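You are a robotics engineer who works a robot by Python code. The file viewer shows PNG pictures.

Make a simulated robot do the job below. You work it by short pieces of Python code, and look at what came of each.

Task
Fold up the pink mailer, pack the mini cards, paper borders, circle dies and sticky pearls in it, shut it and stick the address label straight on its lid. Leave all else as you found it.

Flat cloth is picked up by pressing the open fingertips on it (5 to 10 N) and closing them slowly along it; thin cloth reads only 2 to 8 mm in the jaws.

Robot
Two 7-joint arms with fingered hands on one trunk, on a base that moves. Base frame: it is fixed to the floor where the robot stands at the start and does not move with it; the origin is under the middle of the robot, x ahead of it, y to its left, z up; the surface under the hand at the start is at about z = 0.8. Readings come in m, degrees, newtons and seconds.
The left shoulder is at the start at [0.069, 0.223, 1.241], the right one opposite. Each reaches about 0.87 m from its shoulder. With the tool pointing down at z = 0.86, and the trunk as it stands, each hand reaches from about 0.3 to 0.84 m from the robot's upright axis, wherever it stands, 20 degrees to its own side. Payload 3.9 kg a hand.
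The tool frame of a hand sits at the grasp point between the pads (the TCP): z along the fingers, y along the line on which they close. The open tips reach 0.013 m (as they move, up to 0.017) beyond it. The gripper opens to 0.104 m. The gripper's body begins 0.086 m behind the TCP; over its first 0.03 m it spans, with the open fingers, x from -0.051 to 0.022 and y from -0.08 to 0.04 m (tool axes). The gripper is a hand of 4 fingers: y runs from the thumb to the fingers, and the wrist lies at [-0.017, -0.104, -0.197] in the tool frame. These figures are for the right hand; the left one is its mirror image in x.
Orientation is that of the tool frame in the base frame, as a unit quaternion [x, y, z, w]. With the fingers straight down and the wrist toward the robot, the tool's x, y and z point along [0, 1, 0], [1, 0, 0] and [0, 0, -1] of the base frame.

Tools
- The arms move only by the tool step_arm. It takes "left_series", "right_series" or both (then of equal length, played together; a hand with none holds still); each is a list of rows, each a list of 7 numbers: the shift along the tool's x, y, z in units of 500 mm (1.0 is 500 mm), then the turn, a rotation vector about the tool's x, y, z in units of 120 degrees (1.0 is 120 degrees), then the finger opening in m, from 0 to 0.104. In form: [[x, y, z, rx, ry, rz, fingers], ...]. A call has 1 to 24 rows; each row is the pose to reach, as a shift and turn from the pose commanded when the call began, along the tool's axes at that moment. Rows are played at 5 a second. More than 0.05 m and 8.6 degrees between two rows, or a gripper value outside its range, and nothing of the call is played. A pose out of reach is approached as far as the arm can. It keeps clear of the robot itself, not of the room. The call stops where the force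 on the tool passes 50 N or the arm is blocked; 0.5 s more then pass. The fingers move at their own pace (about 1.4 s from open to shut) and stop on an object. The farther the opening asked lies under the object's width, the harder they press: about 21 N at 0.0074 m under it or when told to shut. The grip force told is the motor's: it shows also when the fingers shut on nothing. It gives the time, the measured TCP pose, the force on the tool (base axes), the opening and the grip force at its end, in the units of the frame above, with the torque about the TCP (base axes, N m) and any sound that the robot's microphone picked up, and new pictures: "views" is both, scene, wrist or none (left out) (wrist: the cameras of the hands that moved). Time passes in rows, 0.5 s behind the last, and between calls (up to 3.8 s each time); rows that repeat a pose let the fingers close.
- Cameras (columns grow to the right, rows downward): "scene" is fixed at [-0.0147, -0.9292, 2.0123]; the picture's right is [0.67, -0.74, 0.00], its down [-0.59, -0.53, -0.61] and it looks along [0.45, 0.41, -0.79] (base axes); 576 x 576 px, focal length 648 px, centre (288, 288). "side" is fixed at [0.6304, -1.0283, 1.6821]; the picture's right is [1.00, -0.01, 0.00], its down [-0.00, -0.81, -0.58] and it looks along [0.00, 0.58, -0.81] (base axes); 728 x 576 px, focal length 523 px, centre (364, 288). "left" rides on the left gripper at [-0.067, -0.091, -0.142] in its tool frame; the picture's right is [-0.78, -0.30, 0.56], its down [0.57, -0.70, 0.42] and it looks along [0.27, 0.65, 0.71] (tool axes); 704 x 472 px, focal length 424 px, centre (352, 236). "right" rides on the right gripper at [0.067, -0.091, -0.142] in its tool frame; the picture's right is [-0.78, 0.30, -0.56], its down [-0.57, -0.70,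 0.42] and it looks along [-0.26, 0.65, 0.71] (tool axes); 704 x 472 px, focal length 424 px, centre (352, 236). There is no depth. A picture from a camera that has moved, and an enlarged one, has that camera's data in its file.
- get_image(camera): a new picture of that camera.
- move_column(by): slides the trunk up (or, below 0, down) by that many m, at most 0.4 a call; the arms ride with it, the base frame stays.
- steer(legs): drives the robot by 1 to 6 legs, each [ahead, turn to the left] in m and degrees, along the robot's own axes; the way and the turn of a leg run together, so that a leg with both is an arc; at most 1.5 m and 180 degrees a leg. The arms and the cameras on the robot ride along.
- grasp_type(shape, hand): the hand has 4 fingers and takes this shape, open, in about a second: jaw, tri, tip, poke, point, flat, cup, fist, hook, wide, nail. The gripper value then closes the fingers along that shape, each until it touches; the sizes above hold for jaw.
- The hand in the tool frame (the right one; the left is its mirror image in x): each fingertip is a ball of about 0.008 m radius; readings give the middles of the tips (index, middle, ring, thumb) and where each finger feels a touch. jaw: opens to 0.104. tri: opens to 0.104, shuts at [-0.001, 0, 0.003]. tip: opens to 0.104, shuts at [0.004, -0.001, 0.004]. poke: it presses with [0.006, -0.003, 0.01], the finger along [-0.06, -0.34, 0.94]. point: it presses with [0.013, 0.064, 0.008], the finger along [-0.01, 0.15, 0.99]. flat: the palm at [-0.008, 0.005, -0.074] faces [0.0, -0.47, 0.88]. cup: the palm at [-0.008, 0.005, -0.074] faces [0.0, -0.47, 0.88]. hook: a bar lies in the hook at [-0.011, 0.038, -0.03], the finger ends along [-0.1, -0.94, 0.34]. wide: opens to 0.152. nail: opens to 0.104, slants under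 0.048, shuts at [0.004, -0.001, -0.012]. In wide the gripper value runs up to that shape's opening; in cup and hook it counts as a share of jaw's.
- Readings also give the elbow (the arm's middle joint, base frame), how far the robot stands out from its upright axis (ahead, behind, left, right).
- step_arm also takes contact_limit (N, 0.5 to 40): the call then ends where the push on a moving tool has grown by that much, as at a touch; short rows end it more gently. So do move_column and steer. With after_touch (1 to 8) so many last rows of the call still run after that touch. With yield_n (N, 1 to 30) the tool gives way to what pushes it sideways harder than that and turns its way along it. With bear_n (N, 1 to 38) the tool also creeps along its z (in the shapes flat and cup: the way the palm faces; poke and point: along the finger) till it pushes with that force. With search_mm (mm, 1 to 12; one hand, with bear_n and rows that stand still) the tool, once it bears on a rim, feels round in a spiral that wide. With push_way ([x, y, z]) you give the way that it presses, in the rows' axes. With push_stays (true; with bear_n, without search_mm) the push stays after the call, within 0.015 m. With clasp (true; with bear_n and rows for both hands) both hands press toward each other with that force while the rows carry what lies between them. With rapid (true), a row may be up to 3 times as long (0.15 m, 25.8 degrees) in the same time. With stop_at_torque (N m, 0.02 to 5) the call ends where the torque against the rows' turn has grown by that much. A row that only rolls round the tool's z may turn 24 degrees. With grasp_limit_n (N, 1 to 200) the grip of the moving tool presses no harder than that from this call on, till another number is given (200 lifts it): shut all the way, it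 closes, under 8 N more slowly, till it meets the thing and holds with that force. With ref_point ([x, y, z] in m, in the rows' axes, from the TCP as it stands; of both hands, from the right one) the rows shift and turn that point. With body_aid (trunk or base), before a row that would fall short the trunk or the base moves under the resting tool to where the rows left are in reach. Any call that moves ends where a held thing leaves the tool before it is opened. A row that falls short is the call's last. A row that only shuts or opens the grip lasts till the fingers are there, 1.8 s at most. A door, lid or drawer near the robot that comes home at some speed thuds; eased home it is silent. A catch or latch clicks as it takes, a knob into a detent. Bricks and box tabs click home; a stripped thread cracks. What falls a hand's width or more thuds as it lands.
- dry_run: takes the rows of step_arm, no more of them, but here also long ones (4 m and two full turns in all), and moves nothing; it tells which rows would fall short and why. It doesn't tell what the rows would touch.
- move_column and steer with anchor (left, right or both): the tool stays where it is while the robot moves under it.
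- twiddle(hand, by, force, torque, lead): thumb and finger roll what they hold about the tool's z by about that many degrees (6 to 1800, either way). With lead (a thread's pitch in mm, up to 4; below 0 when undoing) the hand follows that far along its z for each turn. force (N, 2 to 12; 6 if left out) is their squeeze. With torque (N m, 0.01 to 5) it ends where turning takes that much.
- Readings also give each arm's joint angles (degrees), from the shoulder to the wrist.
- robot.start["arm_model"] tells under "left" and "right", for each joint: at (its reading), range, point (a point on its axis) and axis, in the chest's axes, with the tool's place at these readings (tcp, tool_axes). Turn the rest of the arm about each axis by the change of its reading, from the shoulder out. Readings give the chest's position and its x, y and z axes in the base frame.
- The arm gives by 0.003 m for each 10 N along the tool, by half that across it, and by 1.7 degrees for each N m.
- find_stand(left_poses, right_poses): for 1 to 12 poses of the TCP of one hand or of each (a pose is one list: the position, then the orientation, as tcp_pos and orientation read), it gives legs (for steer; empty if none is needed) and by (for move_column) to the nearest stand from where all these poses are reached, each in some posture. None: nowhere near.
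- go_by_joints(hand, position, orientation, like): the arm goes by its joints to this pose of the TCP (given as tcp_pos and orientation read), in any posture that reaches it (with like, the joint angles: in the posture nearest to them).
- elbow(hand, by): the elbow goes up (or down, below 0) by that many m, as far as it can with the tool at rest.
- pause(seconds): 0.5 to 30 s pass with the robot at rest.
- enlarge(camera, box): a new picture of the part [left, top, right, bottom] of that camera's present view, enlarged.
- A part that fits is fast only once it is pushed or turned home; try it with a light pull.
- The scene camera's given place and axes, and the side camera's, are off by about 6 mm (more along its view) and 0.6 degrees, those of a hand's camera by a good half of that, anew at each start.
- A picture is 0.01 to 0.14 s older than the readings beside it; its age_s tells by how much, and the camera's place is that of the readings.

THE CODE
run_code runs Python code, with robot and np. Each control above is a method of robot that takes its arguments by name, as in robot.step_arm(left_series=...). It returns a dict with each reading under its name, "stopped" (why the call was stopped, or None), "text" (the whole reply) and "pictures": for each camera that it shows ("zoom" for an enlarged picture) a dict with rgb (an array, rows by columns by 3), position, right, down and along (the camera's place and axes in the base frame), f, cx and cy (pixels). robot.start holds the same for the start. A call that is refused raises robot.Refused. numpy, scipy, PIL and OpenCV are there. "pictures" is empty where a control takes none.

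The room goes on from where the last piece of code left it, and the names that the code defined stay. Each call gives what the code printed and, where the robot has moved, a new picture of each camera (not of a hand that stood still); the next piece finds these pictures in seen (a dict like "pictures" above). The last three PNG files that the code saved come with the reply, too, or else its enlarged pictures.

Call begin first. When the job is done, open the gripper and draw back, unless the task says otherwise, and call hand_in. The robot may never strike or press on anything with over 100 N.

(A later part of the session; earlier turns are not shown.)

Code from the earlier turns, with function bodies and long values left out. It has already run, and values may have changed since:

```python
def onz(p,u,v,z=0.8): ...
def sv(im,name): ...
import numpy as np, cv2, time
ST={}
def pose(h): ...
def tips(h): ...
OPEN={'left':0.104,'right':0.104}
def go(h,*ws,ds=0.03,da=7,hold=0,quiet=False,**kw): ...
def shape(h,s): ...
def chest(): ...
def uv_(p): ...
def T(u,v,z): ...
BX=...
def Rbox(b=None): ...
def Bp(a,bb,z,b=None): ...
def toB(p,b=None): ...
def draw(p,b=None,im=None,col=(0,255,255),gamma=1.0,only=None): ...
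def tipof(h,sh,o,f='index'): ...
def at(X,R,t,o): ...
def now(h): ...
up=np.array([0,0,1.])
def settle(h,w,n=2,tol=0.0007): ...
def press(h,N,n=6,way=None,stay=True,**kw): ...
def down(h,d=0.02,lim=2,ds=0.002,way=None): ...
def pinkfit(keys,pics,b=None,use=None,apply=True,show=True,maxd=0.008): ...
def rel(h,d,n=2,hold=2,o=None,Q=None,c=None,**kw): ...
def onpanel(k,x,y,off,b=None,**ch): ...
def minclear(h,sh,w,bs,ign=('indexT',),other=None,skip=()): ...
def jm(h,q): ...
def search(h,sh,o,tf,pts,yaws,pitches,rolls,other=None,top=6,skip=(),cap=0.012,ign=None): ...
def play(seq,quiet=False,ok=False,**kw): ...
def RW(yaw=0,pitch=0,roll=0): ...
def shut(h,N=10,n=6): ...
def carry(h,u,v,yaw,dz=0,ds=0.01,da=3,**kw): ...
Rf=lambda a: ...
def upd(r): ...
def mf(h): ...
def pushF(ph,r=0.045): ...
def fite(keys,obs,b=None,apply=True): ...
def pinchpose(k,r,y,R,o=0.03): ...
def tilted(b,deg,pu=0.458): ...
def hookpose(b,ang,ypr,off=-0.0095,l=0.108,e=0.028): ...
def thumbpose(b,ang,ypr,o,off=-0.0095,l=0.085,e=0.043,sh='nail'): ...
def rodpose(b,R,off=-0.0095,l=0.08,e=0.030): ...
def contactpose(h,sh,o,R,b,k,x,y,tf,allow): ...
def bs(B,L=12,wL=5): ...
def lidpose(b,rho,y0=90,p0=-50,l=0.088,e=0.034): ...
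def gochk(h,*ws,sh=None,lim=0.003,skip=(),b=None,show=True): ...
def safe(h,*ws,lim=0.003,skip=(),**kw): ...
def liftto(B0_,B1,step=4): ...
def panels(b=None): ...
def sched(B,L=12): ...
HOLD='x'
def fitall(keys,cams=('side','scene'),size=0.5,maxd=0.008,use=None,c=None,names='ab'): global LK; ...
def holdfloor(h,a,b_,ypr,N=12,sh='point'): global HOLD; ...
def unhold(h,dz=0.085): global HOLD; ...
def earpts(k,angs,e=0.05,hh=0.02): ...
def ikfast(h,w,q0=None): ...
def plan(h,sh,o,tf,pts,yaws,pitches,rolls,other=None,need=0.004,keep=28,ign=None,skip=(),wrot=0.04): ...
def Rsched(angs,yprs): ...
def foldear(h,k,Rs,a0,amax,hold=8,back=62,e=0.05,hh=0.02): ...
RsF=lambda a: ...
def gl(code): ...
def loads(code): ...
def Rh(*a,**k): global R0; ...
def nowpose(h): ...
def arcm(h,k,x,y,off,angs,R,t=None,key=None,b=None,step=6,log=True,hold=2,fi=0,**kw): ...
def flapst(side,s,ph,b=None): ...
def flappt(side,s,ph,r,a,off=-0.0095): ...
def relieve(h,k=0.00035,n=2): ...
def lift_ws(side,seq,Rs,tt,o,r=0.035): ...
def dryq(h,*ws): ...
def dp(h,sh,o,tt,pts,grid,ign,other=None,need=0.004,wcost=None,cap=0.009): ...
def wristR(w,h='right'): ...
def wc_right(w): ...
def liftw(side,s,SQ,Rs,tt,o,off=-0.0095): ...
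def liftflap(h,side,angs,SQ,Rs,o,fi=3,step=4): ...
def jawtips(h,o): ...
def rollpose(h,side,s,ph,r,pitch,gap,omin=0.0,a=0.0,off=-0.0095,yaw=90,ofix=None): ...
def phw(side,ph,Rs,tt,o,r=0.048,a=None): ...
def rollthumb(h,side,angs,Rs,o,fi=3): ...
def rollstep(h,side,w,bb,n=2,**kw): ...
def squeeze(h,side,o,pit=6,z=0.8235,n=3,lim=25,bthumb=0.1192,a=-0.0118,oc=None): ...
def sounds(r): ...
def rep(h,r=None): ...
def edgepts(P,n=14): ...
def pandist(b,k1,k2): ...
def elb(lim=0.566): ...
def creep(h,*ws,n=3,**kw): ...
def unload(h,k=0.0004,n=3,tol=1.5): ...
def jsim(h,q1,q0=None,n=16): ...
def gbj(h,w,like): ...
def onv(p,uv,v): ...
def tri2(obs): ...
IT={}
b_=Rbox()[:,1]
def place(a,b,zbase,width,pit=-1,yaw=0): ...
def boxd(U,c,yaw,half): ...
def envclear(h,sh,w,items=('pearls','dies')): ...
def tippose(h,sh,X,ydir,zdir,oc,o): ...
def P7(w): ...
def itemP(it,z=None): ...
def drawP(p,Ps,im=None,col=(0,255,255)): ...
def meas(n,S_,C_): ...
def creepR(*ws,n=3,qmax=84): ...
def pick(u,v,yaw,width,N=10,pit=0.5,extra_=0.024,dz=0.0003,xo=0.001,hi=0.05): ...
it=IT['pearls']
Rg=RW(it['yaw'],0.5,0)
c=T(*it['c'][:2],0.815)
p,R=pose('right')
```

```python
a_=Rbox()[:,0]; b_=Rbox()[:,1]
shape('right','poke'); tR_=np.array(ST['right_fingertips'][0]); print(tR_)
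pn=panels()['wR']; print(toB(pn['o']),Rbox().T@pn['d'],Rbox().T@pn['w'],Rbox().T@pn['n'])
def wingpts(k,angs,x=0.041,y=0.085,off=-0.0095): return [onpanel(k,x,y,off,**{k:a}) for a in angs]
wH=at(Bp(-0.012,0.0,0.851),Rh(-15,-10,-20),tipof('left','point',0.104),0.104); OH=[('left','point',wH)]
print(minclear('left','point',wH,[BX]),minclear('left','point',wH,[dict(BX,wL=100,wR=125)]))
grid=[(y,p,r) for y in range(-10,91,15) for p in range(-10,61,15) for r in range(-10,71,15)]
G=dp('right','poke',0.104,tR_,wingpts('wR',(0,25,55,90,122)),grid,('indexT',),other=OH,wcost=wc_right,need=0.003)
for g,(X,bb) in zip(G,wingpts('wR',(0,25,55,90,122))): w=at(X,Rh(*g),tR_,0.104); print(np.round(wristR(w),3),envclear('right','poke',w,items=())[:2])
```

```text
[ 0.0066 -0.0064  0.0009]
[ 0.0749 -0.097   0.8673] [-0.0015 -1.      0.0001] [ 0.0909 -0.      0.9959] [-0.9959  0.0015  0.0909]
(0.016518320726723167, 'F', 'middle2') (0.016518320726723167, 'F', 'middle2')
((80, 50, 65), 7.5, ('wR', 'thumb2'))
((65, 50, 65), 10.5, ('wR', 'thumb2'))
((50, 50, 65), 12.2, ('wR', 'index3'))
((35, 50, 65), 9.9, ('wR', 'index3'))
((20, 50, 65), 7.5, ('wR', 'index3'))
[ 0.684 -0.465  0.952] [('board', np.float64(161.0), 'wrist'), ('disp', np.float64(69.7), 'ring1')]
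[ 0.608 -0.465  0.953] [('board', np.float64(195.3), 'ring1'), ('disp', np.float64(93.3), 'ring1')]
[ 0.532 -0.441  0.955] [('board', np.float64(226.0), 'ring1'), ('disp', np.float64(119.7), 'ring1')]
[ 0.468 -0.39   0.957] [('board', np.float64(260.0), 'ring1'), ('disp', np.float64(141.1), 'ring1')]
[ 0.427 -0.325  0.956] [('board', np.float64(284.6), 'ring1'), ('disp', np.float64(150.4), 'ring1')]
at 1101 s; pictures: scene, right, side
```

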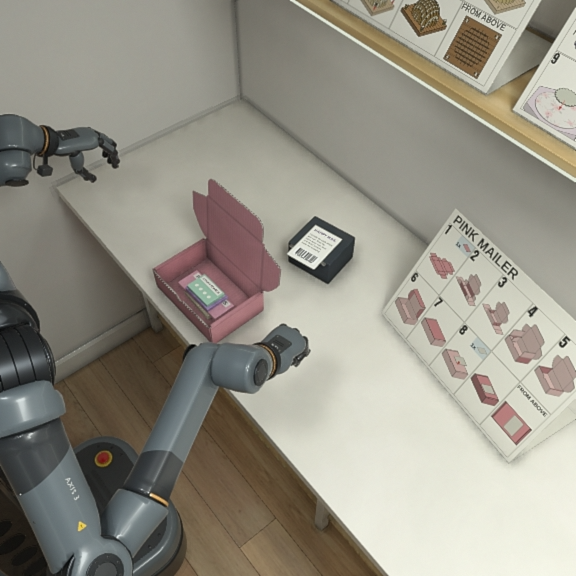

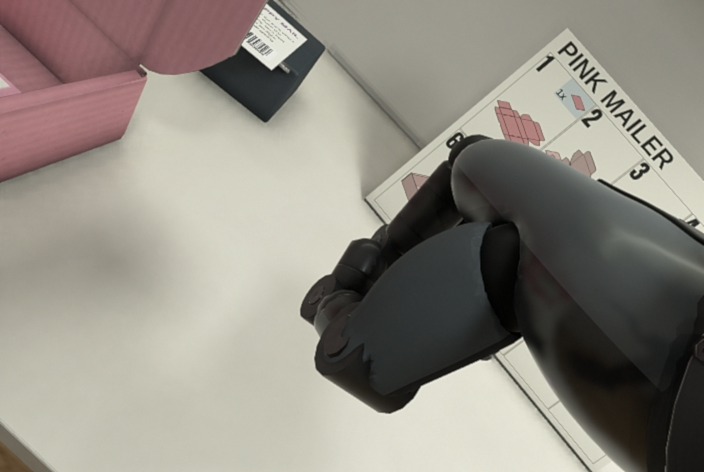

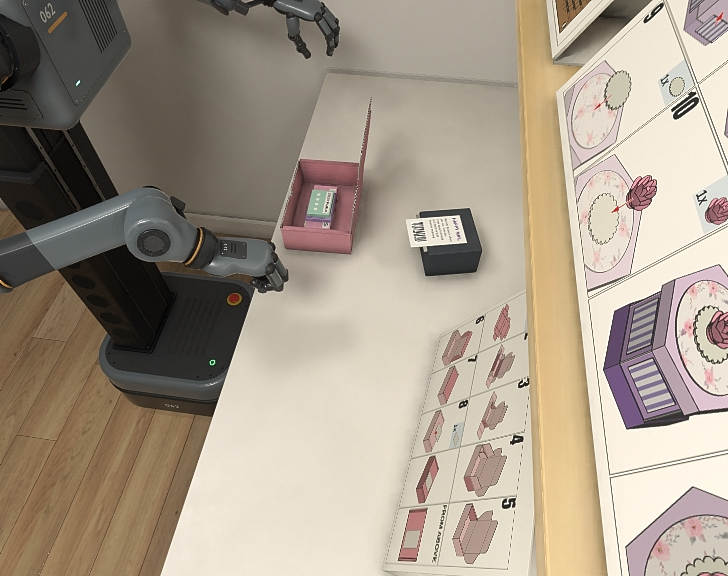

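```python
def wc2(h):
    sh_=uv_(chest()[0]+chest()[1]@np.array([0.069,0.223 if h=='left' else -0.223,0])); cb=uv_(chest()[0])
    def f(w):
        W=wristR(w,h); d=np.hypot(W[0]-cb[0],W[1]-cb[1]); s=np.linalg.norm(W-sh_)
        return max(0,0.33-d)*1500+max(0,0.87-W[2])*600+max(0,s-0.56)*4000+max(0,0.3-s)*1000
    return f
grid=[(y,p,r) for y in range(-45,61,15) for p in range(-15,61,15) for r in range(15,106,15)]
PT=wingpts('wR',(0,25,55,90,122))
for sh,o in (('poke',0.104),('tip',0.06),('tip',0.09)):
    t_=tipof('right',sh,o,'index'); print(sh,o)
    G=dp('right',sh,o,t_,PT,grid,('indexT',),other=OH,wcost=wc2('right'),need=0.003,cap=0.008)
    if G: print([np.round(wristR(at(X,Rh(*g),t_,o)),2).tolist() for g,(X,bb) in zip(G,PT)])
```

```text
poke 0.104
((-15, -15, 75), 5.2, ('wR', 'index2'))
((-15, -15, 75), 9.8, ('wR', 'thumb2'))
((-15, -15, 75), 11.1, ('wR', 'index3'))
((-15, -15, 75), 10.9, ('wR', 'index3'))
((-15, -15, 75), 9.1, ('wR', 'index2'))
[[0.56, -0.45, 0.99], [0.54, -0.45, 0.99], [0.52, -0.44, 0.99], [0.51, -0.42, 0.99], [0.51, -0.39, 0.99]]
tip 0.06
((0, -15, 75), 6.9, ('wR', 'index2'))
((0, -15, 75), 10.0, ('wR', 'index3'))
((0, -15, 75), 10.9, ('wR', 'index3'))
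((0, -15, 75), 10.3, ('wR', 'index3'))
((0, -15, 75), 6.6, ('wR', 'index2'))
[[0.58, -0.48, 0.98], [0.56, -0.48, 0.99], [0.54, -0.47, 0.99], [0.53, -0.45, 0.99], [0.53, -0.42, 0.99]]
tip 0.09
((15, -15, 45), 3.8, ('wR', 'index2'))
((15, -15, 45), 7.4, ('wR', 'index2'))
((15, -15, 45), 9.5, ('wR', 'index3'))
((15, -15, 45), 9.2, ('wR', 'index2'))
((15, 0, 45), 8.5, ('wR', 'index2'))
[[0.62, -0.45, 1.1], [0.6, -0.45, 1.1], [0.58, -0.44, 1.1], [0.56, -0.42, 1.1], [0.5, -0.39, 1.08]]
at 1101 s; pictures: none, as the robot has not moved
```

```python
go('left',(T(0.51,0.12,0.98),RW(-10,5,-10)),quiet=True); elb()
shape('left','point')
def holdtop(h,a,b,z,ypr,N=12):
    global HOLD
    R=Rh(*ypr); t=np.array(ST[h+'_fingertips'][0]); w=at(Bp(a,b,z+0.008),R,t,OPEN[h])
    safe(h,(w[0]+up*0.07,R),(w[0]+up*0.008,R),hold=1,lim=0.004); settle(h,(w[0]+up*0.008,R))
    down(h,0.014,2); press(h,N,n=6,stay=False); HOLD=h; relieve(h); print('holder tip',toB(tips(h)[0]))
holdtop('left',-0.012,0.0,0.843,(-15,-10,-20),N=14); elb()
Rw=Rh(-15,-15,75); Xs,_=onpanel('wR',0.041,0.085,-0.017); wS=at(Xs,Rw,tR_,0.104)
ws=[(wS[0]-b_*0.08-a_*0.06,Rh(0,-5,45),0.104),(wS[0]-b_*0.05,Rw,0.104),wS]
gochk('right',*ws,lim=-1); print(envclear('right','poke',wS,items=())[:2])
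print(dryq('right',*ws,*[at(X,Rw,tR_,0.104) for X,bb in PT]))
```

```text
elbow [0.084 0.341 1.138] 0.558 [-17.  62.  -8. 138.  38. -54.  38.]
path clearance left 15.9 ('F', 'middle2')
   | left_touch: [[-0.0095, 0.0702, 0.0065], -, -, -] | stopped in row 6 (left hand): the force on the tool changed by as much as was asked; the commanded pose now lies on the row's line, as far along as the tool got
left p [ 0.4702 -0.1488  0.858 ] F [0.1, -0.4, 1.3] T [-0.06, -0.11, -0.01] op 0.0 gf 0.2 elb [0.2141, 0.2275, 1.0471]
   | left_mean force: [-1.94, 0.97, 8.81] | left_touch: [[-0.0087, 0.0719, 0.0025], -, -, -] | right_mean force: [-0.08, -0.21, 0.09]
left p [ 0.4715 -0.149   0.8533] F [-1.4, 1.5, 11.2] T [-0.41, -0.67, 0.02] op 0.0 gf 0.0 elb [0.2101, 0.2262, 1.0451]
relieved [-0.67 -0.27 10.51]
holder tip [-0.0155  0.0002  0.8506]
   elbow [0.172 0.253 1.044] 0.468 [  6.  40. -45. 120.  27. -59.  46.]
path clearance right 0.8 ('wR', 'thumb2')
[('board', np.float64(182.0), 'ring1'), ('disp', np.float64(83.4), 'middle1')]
(True, 'dry right every row is in reach')
at 1113 s; pictures: scene, left, side
```

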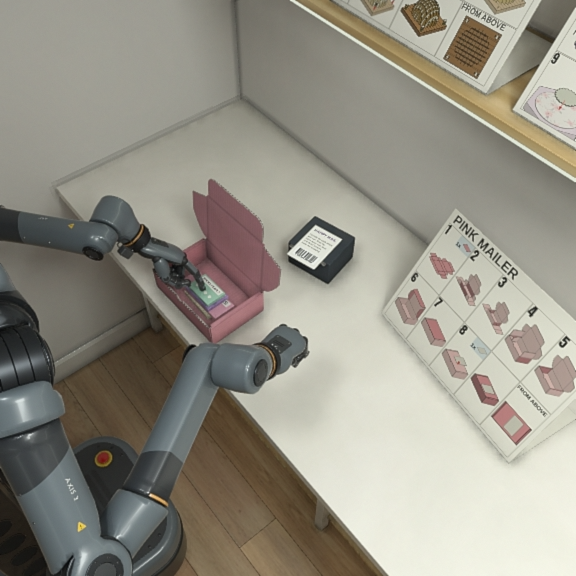

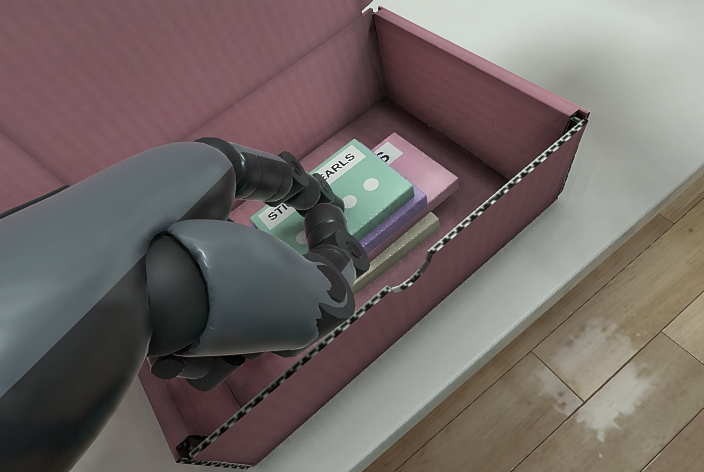

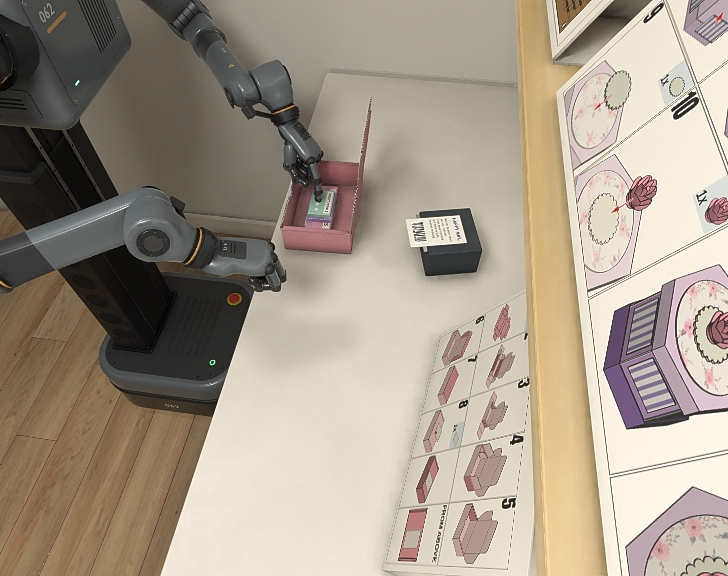

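```python
Xs,_=onpanel('wR',0.046,0.085,-0.0145); wS=at(Xs,Rw,tR_,0.104)
ws=[(wS[0]-b_*0.08-a_*0.06,Rh(0,-5,45),0.104),(wS[0]-b_*0.05,Rw,0.104),wS]
safe('right',*ws,lim=0.002,hold=1); print(ST['right_joint angles'])
arcm('right','wR',0.045,0.085,-0.0095,[-4,20,45],Rw)
arcm('right','wR',0.042,0.085,-0.0095,[45,75,100,120],Rw)
BX['wR']=120
fitall([],cams=('side','scene','left'),size=0.35,c=Bp(0.05,-0.08,0.93),names='abc')
```

```text
path clearance right 5.4 ('wR', 'thumb2')
[12.9, 22.3, -5.8, 86.9, 89.1, -50.4, 16.2]
wR 20: Fn -1.29 Fr 0.33 M 0.055  tip r 0.0446 off -0.0085 other [ 0.6   0.2  11.17] [0, 3] [  9.  23.  -6.  92.  87. -49.  19.]
wR 45: Fn -0.86 Fr -1.42 M 0.051  tip r 0.0348 off -0.0148 other [ 1.03 -0.41 11.29] [0] [  6.  23.  -7.  97.  86. -49.  20.]
wR 75: Fn -8.98 Fr 0.26 M 0.363  tip r 0.0409 off -0.0155 other [-0.37  3.73 13.1 ] [0, 3] [  2.  23.  -8. 102.  84. -47.  22.]
wR 100: Fn -8.32 Fr -4.64 M 0.367  tip r 0.0391 off -0.0090 other [-1.58  4.41 13.55] [0, 3] [  1.  22. -10. 105.  80. -45.  25.]
wR 120: Fn -5.20 Fr -6.46 M 0.313  tip r 0.0460 off -0.0115 other [-1.9   3.94 14.27] [0, 3] [  1.  21. -12. 106.  78. -44.  26.]
at 1125 s; pictures: scene, right, left, side, a.png, b.png, c.png
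```

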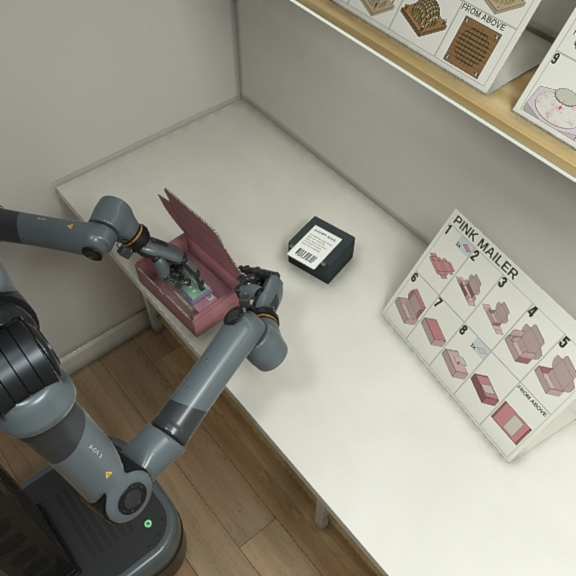

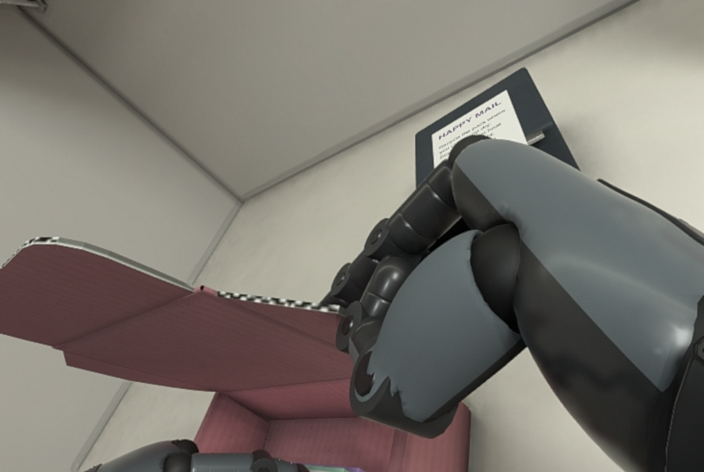

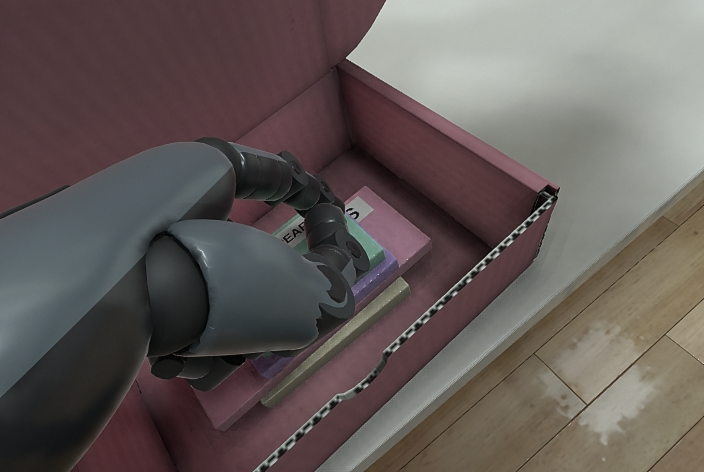

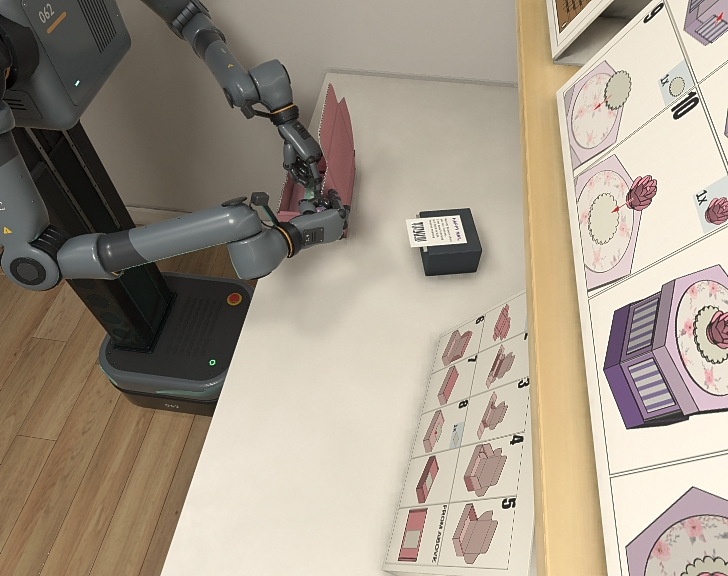

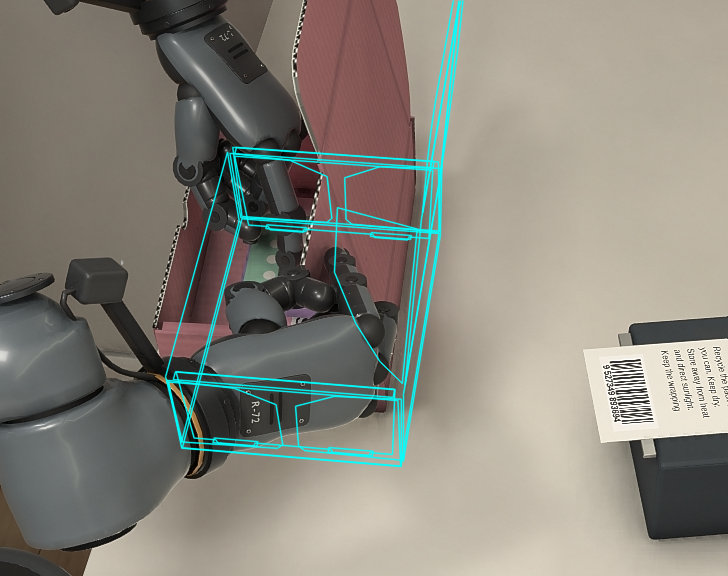

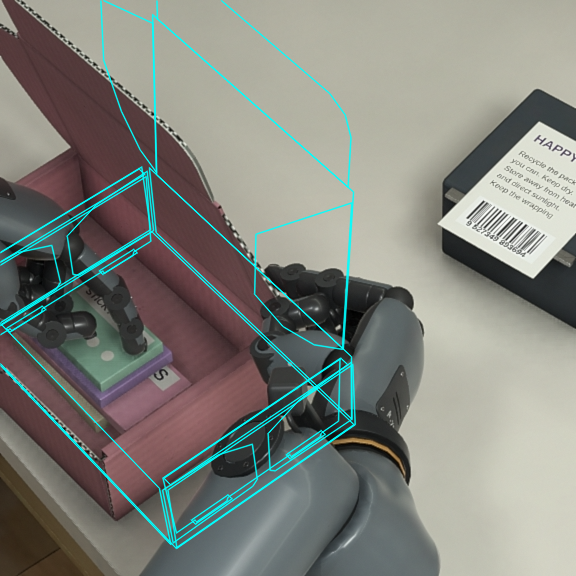

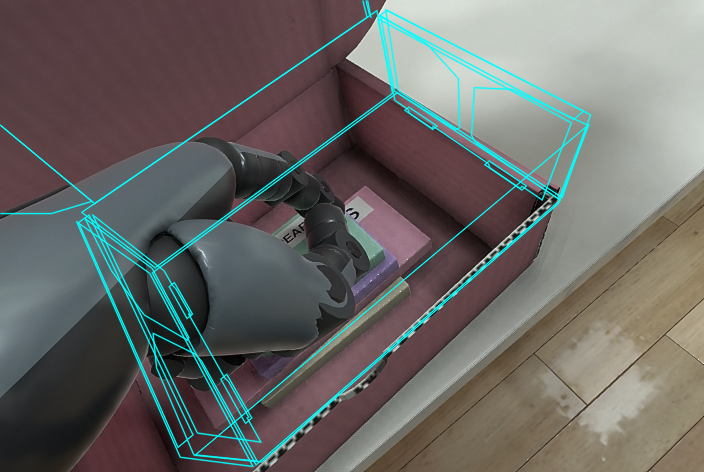

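```python
r=rel('right',-b_*0.008,n=2,hold=2,ok=True); print(mf('right'),mf('left'),ST.get('right_touch'))
r=rel('right',a_*0.02-b_*0.004,n=3,hold=2,ok=True); print(mf('right'),mf('left'),ST.get('right_touch'))
r=rel('right',a_*0.012-b_*0.004,n=3,hold=2,ok=True); print(mf('right'),mf('left'),ST.get('right_touch'))
r=rel('right',-b_*0.05,n=4,hold=2,ok=True); print(mf('right'),mf('left'),ST.get('right_touch'))
r=rel('right',-b_*0.08-a_*0.03,n=4,hold=2,ok=True)
BX.update(wR=5,L=10,u=0.545,v=-0.07)
fitall([],cams=('side','scene','left'),size=0.45,c=Bp(0.0,0,0.9),names='abc')
```

```text
[ 1.89 -0.56 -0.73] [-1.63  2.26 13.06] [[0.005, -0.0068, 0.0043], None, None, [0.006, -0.0159, -0.0203]]
[ 0.24 -0.06  0.1 ] [-0.23  1.87 12.71] None
[ 0.06 -0.65  0.25] [ 0.2   1.13 12.97] None
[0.19 0.07 0.18] [ 0.14  1.36 12.67] None
at 1132 s; pictures: scene, right, side, a.png, b.png, c.png
```

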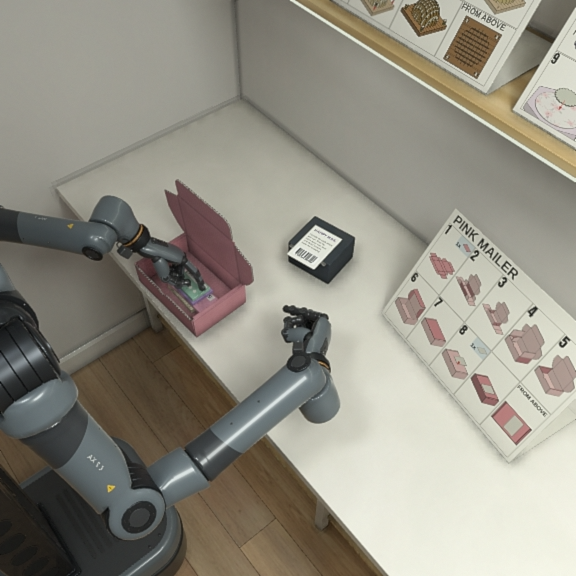

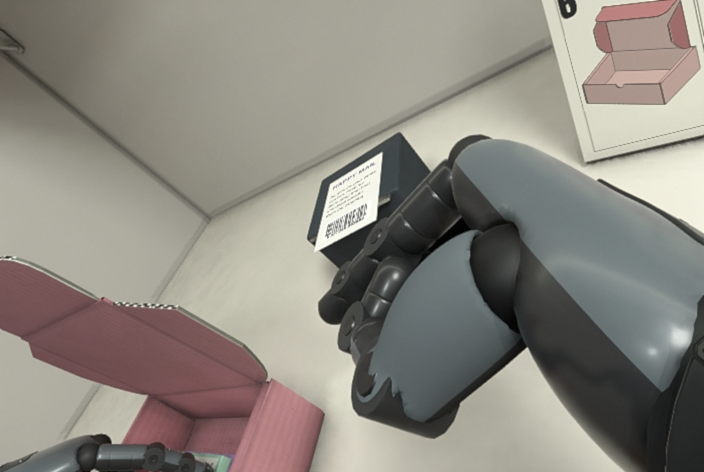

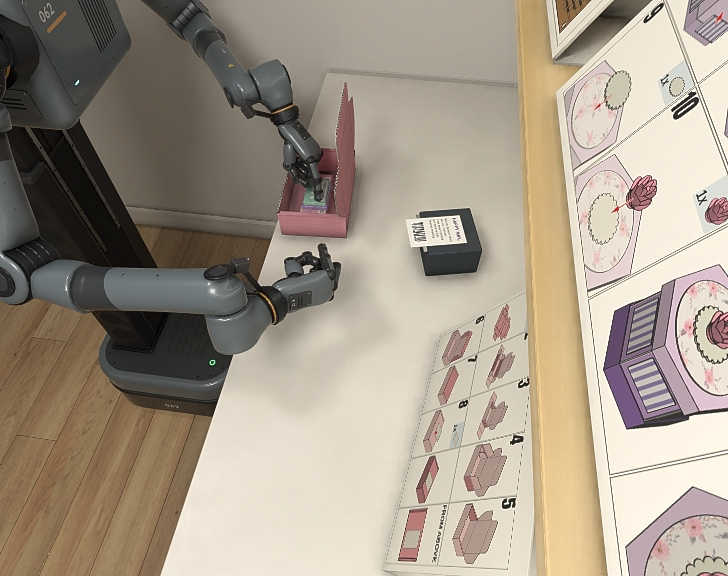

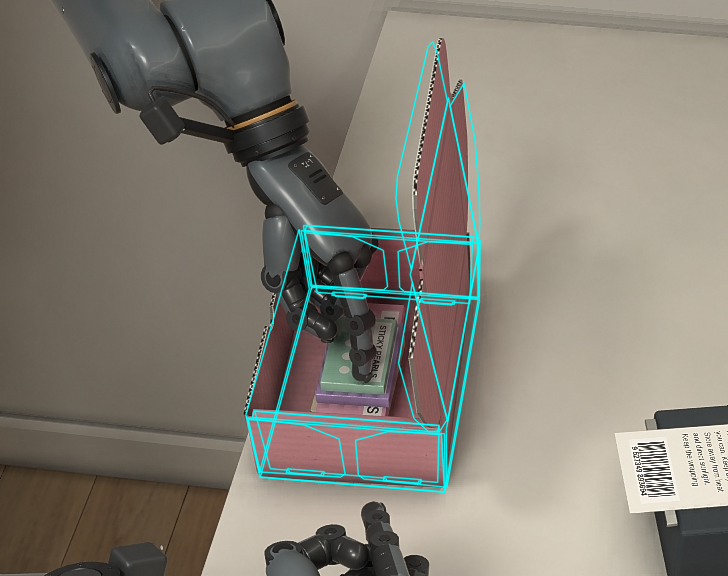

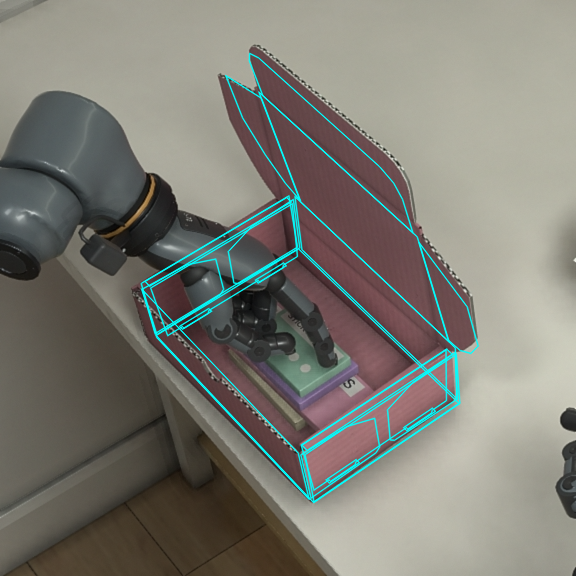

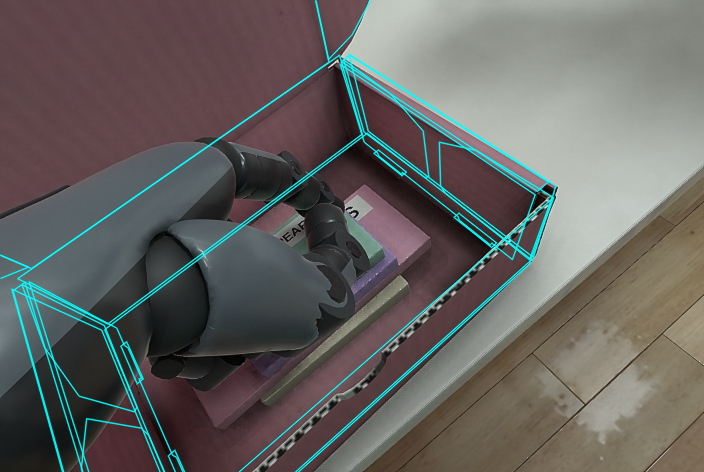

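```python
BX.update(yaw=4,u=0.541,L=8)
fite(['u','v','yaw','L'],[(LK['side'],'sR',0,(260,476)),(LK['side'],'sR',3,(446,489)),(LK['scene'],'sR',0,(311,501)),(LK['scene'],'sR',3,(460,401)),(LK['scene'],'wL',4,(219,74)),(LK['side'],'wL',4,(461,80)),(LK['left'],'sR',1,(559,188))])
pinkfit(['u','v','yaw','L','wL','wR','T'],list(LK.values()),maxd=0.003)
a_=Rbox()[:,0]; b_=Rbox()[:,1]
for n,p in zip('abc',LK.values()): sv(draw(p),n+'.png')
print('holder',toB(tips('left')[0]),mf('left'))
for uv in ((361,186),(431,238),(218,428)): print('borders corner',toB(onz(LK['left'],*uv,0.8232)))
for uv in ((408,281),(268,400)): print('cards corner',toB(onz(LK['left'],*uv,0.8144)))
```

```text
{'u': 0.5428, 'v': -0.0679, 'yaw': 2.7544, 'L': 9.1825} res mm [-0.1  0.1 -0.9 -0.1  1.6  0.6 -2.5  0.1  1.   0.9 -0.3  0.3 -1.9 -0.1]
{'u': 0.5409, 'v': -0.0676, 'yaw': 3.784, 'L': 7.1215, 'wL': 1.2018, 'wR': 7.1875, 'T': -0.5621} n 367 med 0.59
holder [ 0.0023 -0.0413  0.8529] [-0.18  0.84 12.01]
borders corner [ 0.0234 -0.0712  0.8232]
borders corner [-0.0323 -0.0735  0.8232]
borders corner [-0.0322  0.0668  0.8232]
cards corner [-0.0381 -0.0497  0.8144]
cards corner [-0.035   0.043   0.8144]
at 1132 s; pictures: a.png, b.png, c.png
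```

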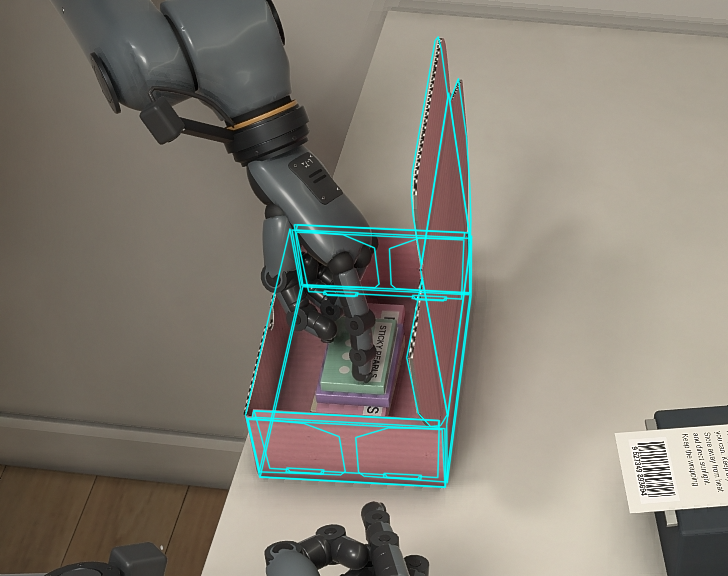

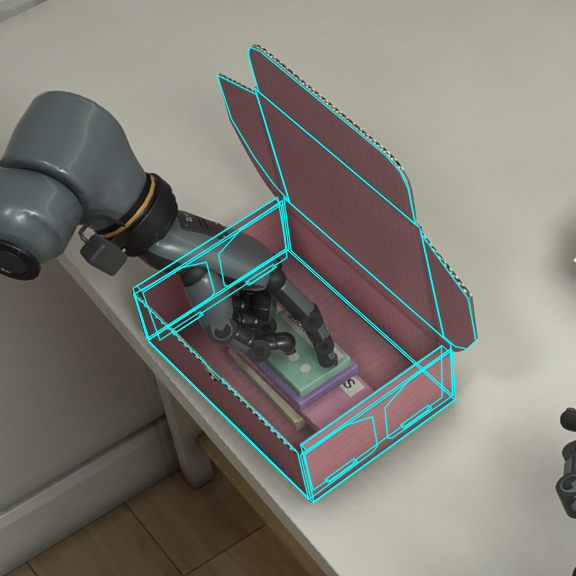

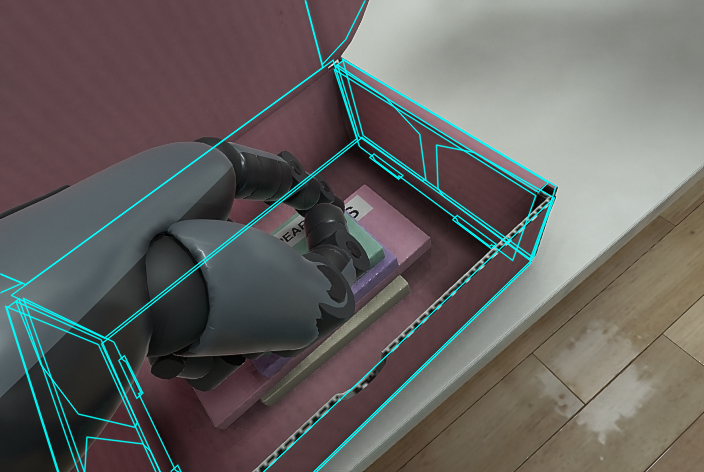

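```python
p,R=pose('left'); go('left',(p+up*0.012,R),(p+up*0.03-a_*0.008,R),quiet=True); HOLD='x'
holdtop('left',-0.012,0.005,0.843,(-15,-10,-20),N=16); elb()
def wingst(k,w,L0,y,b=None):
    return dict(b or BX,**{k:w,'L':L0+185*y*np.cos(np.radians(w))*min(1,(w+2)/25)})
def wingpt(k,w,L0,x=0.04,y=0.054,off=-0.0095):
    bb=wingst(k,w,L0,y); return onpanel(k,x,y,off,bb)
PT=[wingpt('wR',w,-7) for w in (5,25,55,90,124)]
grid=[(y,p,r) for y in range(-45,61,15) for p in range(-45,46,15) for r in range(30,106,15)]
for sh,o in (('point',0.104),('tip',0.09),('tip',0.07)):
    t_=tipof('right',sh,o,'index'); print(sh,o)
    G=dp('right',sh,o,t_,PT,grid,('indexT','index3'),other=[now('left')],wcost=wc2('right'),need=0.005,cap=0.012)
    if G: print([np.round(wristR(at(X,Rh(*g),t_,o)),2).tolist() for g,(X,bb) in zip(G,PT)])
```

```text
path clearance left 20.9 ('F', 'middle2')
   | left_touch: [[-0.009, 0.0705, 0.0061], -, -, -] | stopped in row 5 (left hand): the force on the tool changed by as much as was asked; the commanded pose now lies on the row's line, as far along as the tool got
left p [ 0.4603 -0.1031  0.8573] F [0.4, -0.1, 0.1] T [-0.03, -0.04, 0.01] op 0.0 gf 0.0 elb [0.1831, 0.2556, 1.0591]
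   | left_mean force: [-2.23, 2.05, 11.49] | left_touch: [[-0.0088, 0.0704, 0.0049], -, -, -] | right_mean force: [-0.15, -0.08, -0.2]
left p [ 0.463  -0.1033  0.8546] F [-3.2, 2.7, 14.2] T [-0.49, -0.83, 0.03] op 0.0959 gf 0.0 elb [0.1755, 0.2568, 1.0573]
relieved [-1.16 -0.14 13.61]
holder tip [-0.0113  0.0051  0.8524]
   elbow [0.137 0.283 1.059] 0.493 [ -2.  45. -39. 125.  28. -56.  45.]
point 0.104
((15, -15, 60), 7.9, ('wR', 'index2'))
((30, 0, 60), 11.9, ('wR', 'index2'))
((30, 15, 60), 13.4, ('wR', 'index2'))
((30, 15, 60), 14.3, ('wR', 'index2'))
((30, 15, 60), 11.2, ('wR', 'index2'))
[[0.6, -0.44, 1.01], [0.58, -0.45, 0.99], [0.5, -0.43, 0.97], [0.49, -0.41, 0.97], [0.5, -0.38, 0.98]]
tip 0.09
((-15, -45, 45), 6.8, ('wR', 'index2'))
((-15, -45, 45), 10.5, ('wR', 'index2'))
((-15, -45, 45), 12.0, ('wR', 'index2'))
((-30, -45, 45), 11.5, ('wR', 'index2'))
((-45, -45, 45), 10.7, ('wR', 'index2'))
[[0.63, -0.4, 1.08], [0.61, -0.4, 1.08], [0.59, -0.39, 1.08], [0.53, -0.36, 1.08], [0.49, -0.32, 1.09]]
tip 0.07
((-15, -45, 45), 9.6, ('wR', 'index2'))
((-15, -45, 45), 12.4, ('wR', 'index2'))
((-30, -45, 45), 12.8, ('wR', 'index2'))
((-45, -45, 45), 12.5, ('wR', 'index2'))
((-45, -45, 45), 9.0, ('wR', 'index2'))
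[[0.64, -0.4, 1.07], [0.62, -0.4, 1.08], [0.55, -0.38, 1.08], [0.49, -0.34, 1.08], [0.5, -0.32, 1.08]]
at 1141 s; pictures: scene, left, side
```

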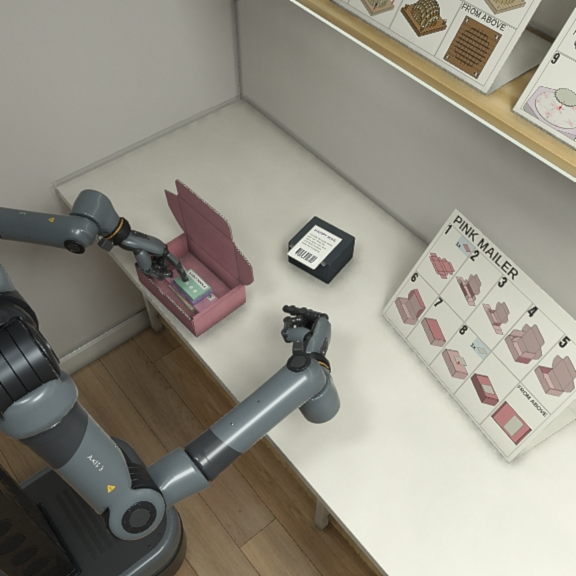

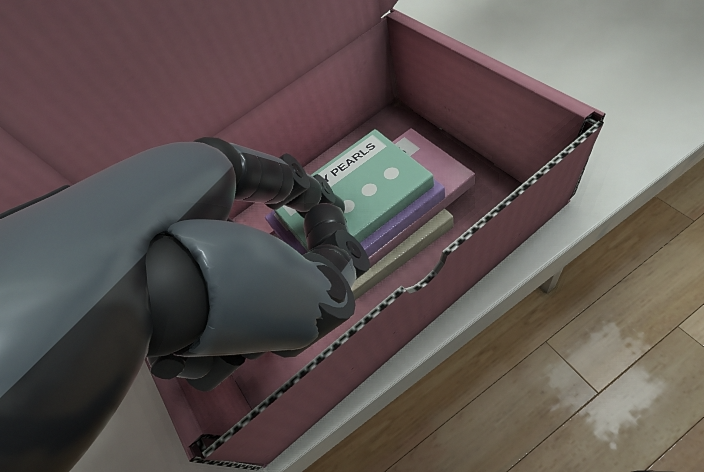

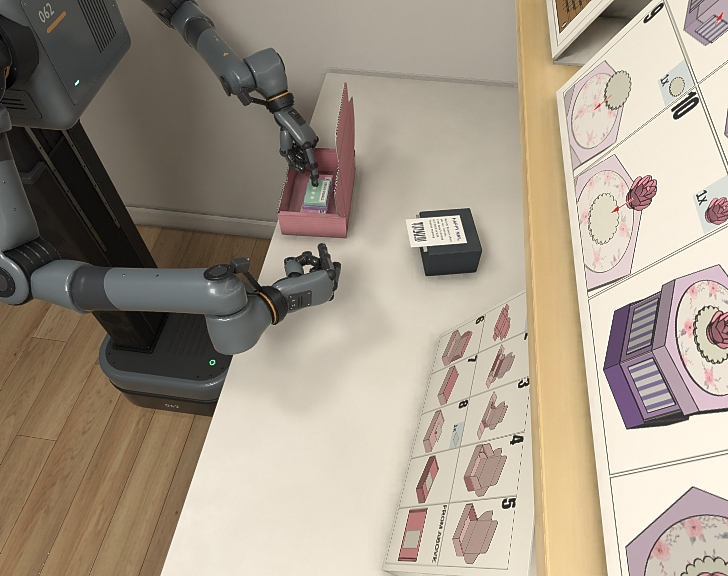

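```python
import inspect
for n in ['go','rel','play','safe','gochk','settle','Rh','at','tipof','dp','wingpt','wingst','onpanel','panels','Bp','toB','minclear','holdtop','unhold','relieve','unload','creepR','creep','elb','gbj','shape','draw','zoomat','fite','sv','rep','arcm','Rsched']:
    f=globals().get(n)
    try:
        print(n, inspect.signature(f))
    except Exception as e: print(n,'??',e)
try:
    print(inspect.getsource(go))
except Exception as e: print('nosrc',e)
print(BX)
for c in ['scene','side','left','right']:
    r=robot.get_image(camera=c)
    from PIL import Image
    Image.fromarray(r['pictures'][c]['rgb']).save(f'/tmp/{c}.png')
```

```text
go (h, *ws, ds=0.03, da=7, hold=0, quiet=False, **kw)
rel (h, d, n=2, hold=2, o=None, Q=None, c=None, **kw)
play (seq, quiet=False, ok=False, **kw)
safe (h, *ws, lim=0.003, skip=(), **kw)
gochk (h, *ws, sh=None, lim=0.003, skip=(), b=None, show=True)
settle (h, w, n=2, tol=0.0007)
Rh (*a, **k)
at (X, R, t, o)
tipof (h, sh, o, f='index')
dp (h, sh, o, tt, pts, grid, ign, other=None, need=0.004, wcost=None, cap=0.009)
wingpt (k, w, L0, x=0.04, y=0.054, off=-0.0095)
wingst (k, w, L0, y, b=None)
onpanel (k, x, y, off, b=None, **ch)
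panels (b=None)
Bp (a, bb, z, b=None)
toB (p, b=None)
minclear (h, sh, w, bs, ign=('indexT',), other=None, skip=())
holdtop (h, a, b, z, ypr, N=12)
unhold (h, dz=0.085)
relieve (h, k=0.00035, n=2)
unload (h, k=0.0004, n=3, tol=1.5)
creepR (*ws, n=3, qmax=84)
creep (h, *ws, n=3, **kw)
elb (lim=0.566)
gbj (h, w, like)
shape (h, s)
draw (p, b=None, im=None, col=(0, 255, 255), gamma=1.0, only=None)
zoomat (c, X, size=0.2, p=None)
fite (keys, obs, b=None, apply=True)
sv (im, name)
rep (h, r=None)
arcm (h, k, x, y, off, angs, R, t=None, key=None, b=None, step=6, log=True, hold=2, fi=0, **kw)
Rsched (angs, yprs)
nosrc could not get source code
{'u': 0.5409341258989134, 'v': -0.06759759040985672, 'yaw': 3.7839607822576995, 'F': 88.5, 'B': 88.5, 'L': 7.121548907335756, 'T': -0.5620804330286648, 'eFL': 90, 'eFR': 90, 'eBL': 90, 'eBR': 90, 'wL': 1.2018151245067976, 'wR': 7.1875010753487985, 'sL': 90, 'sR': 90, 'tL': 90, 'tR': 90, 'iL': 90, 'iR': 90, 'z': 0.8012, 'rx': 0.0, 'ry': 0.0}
at 1141 s; pictures: side.png, left.png, right.png
```

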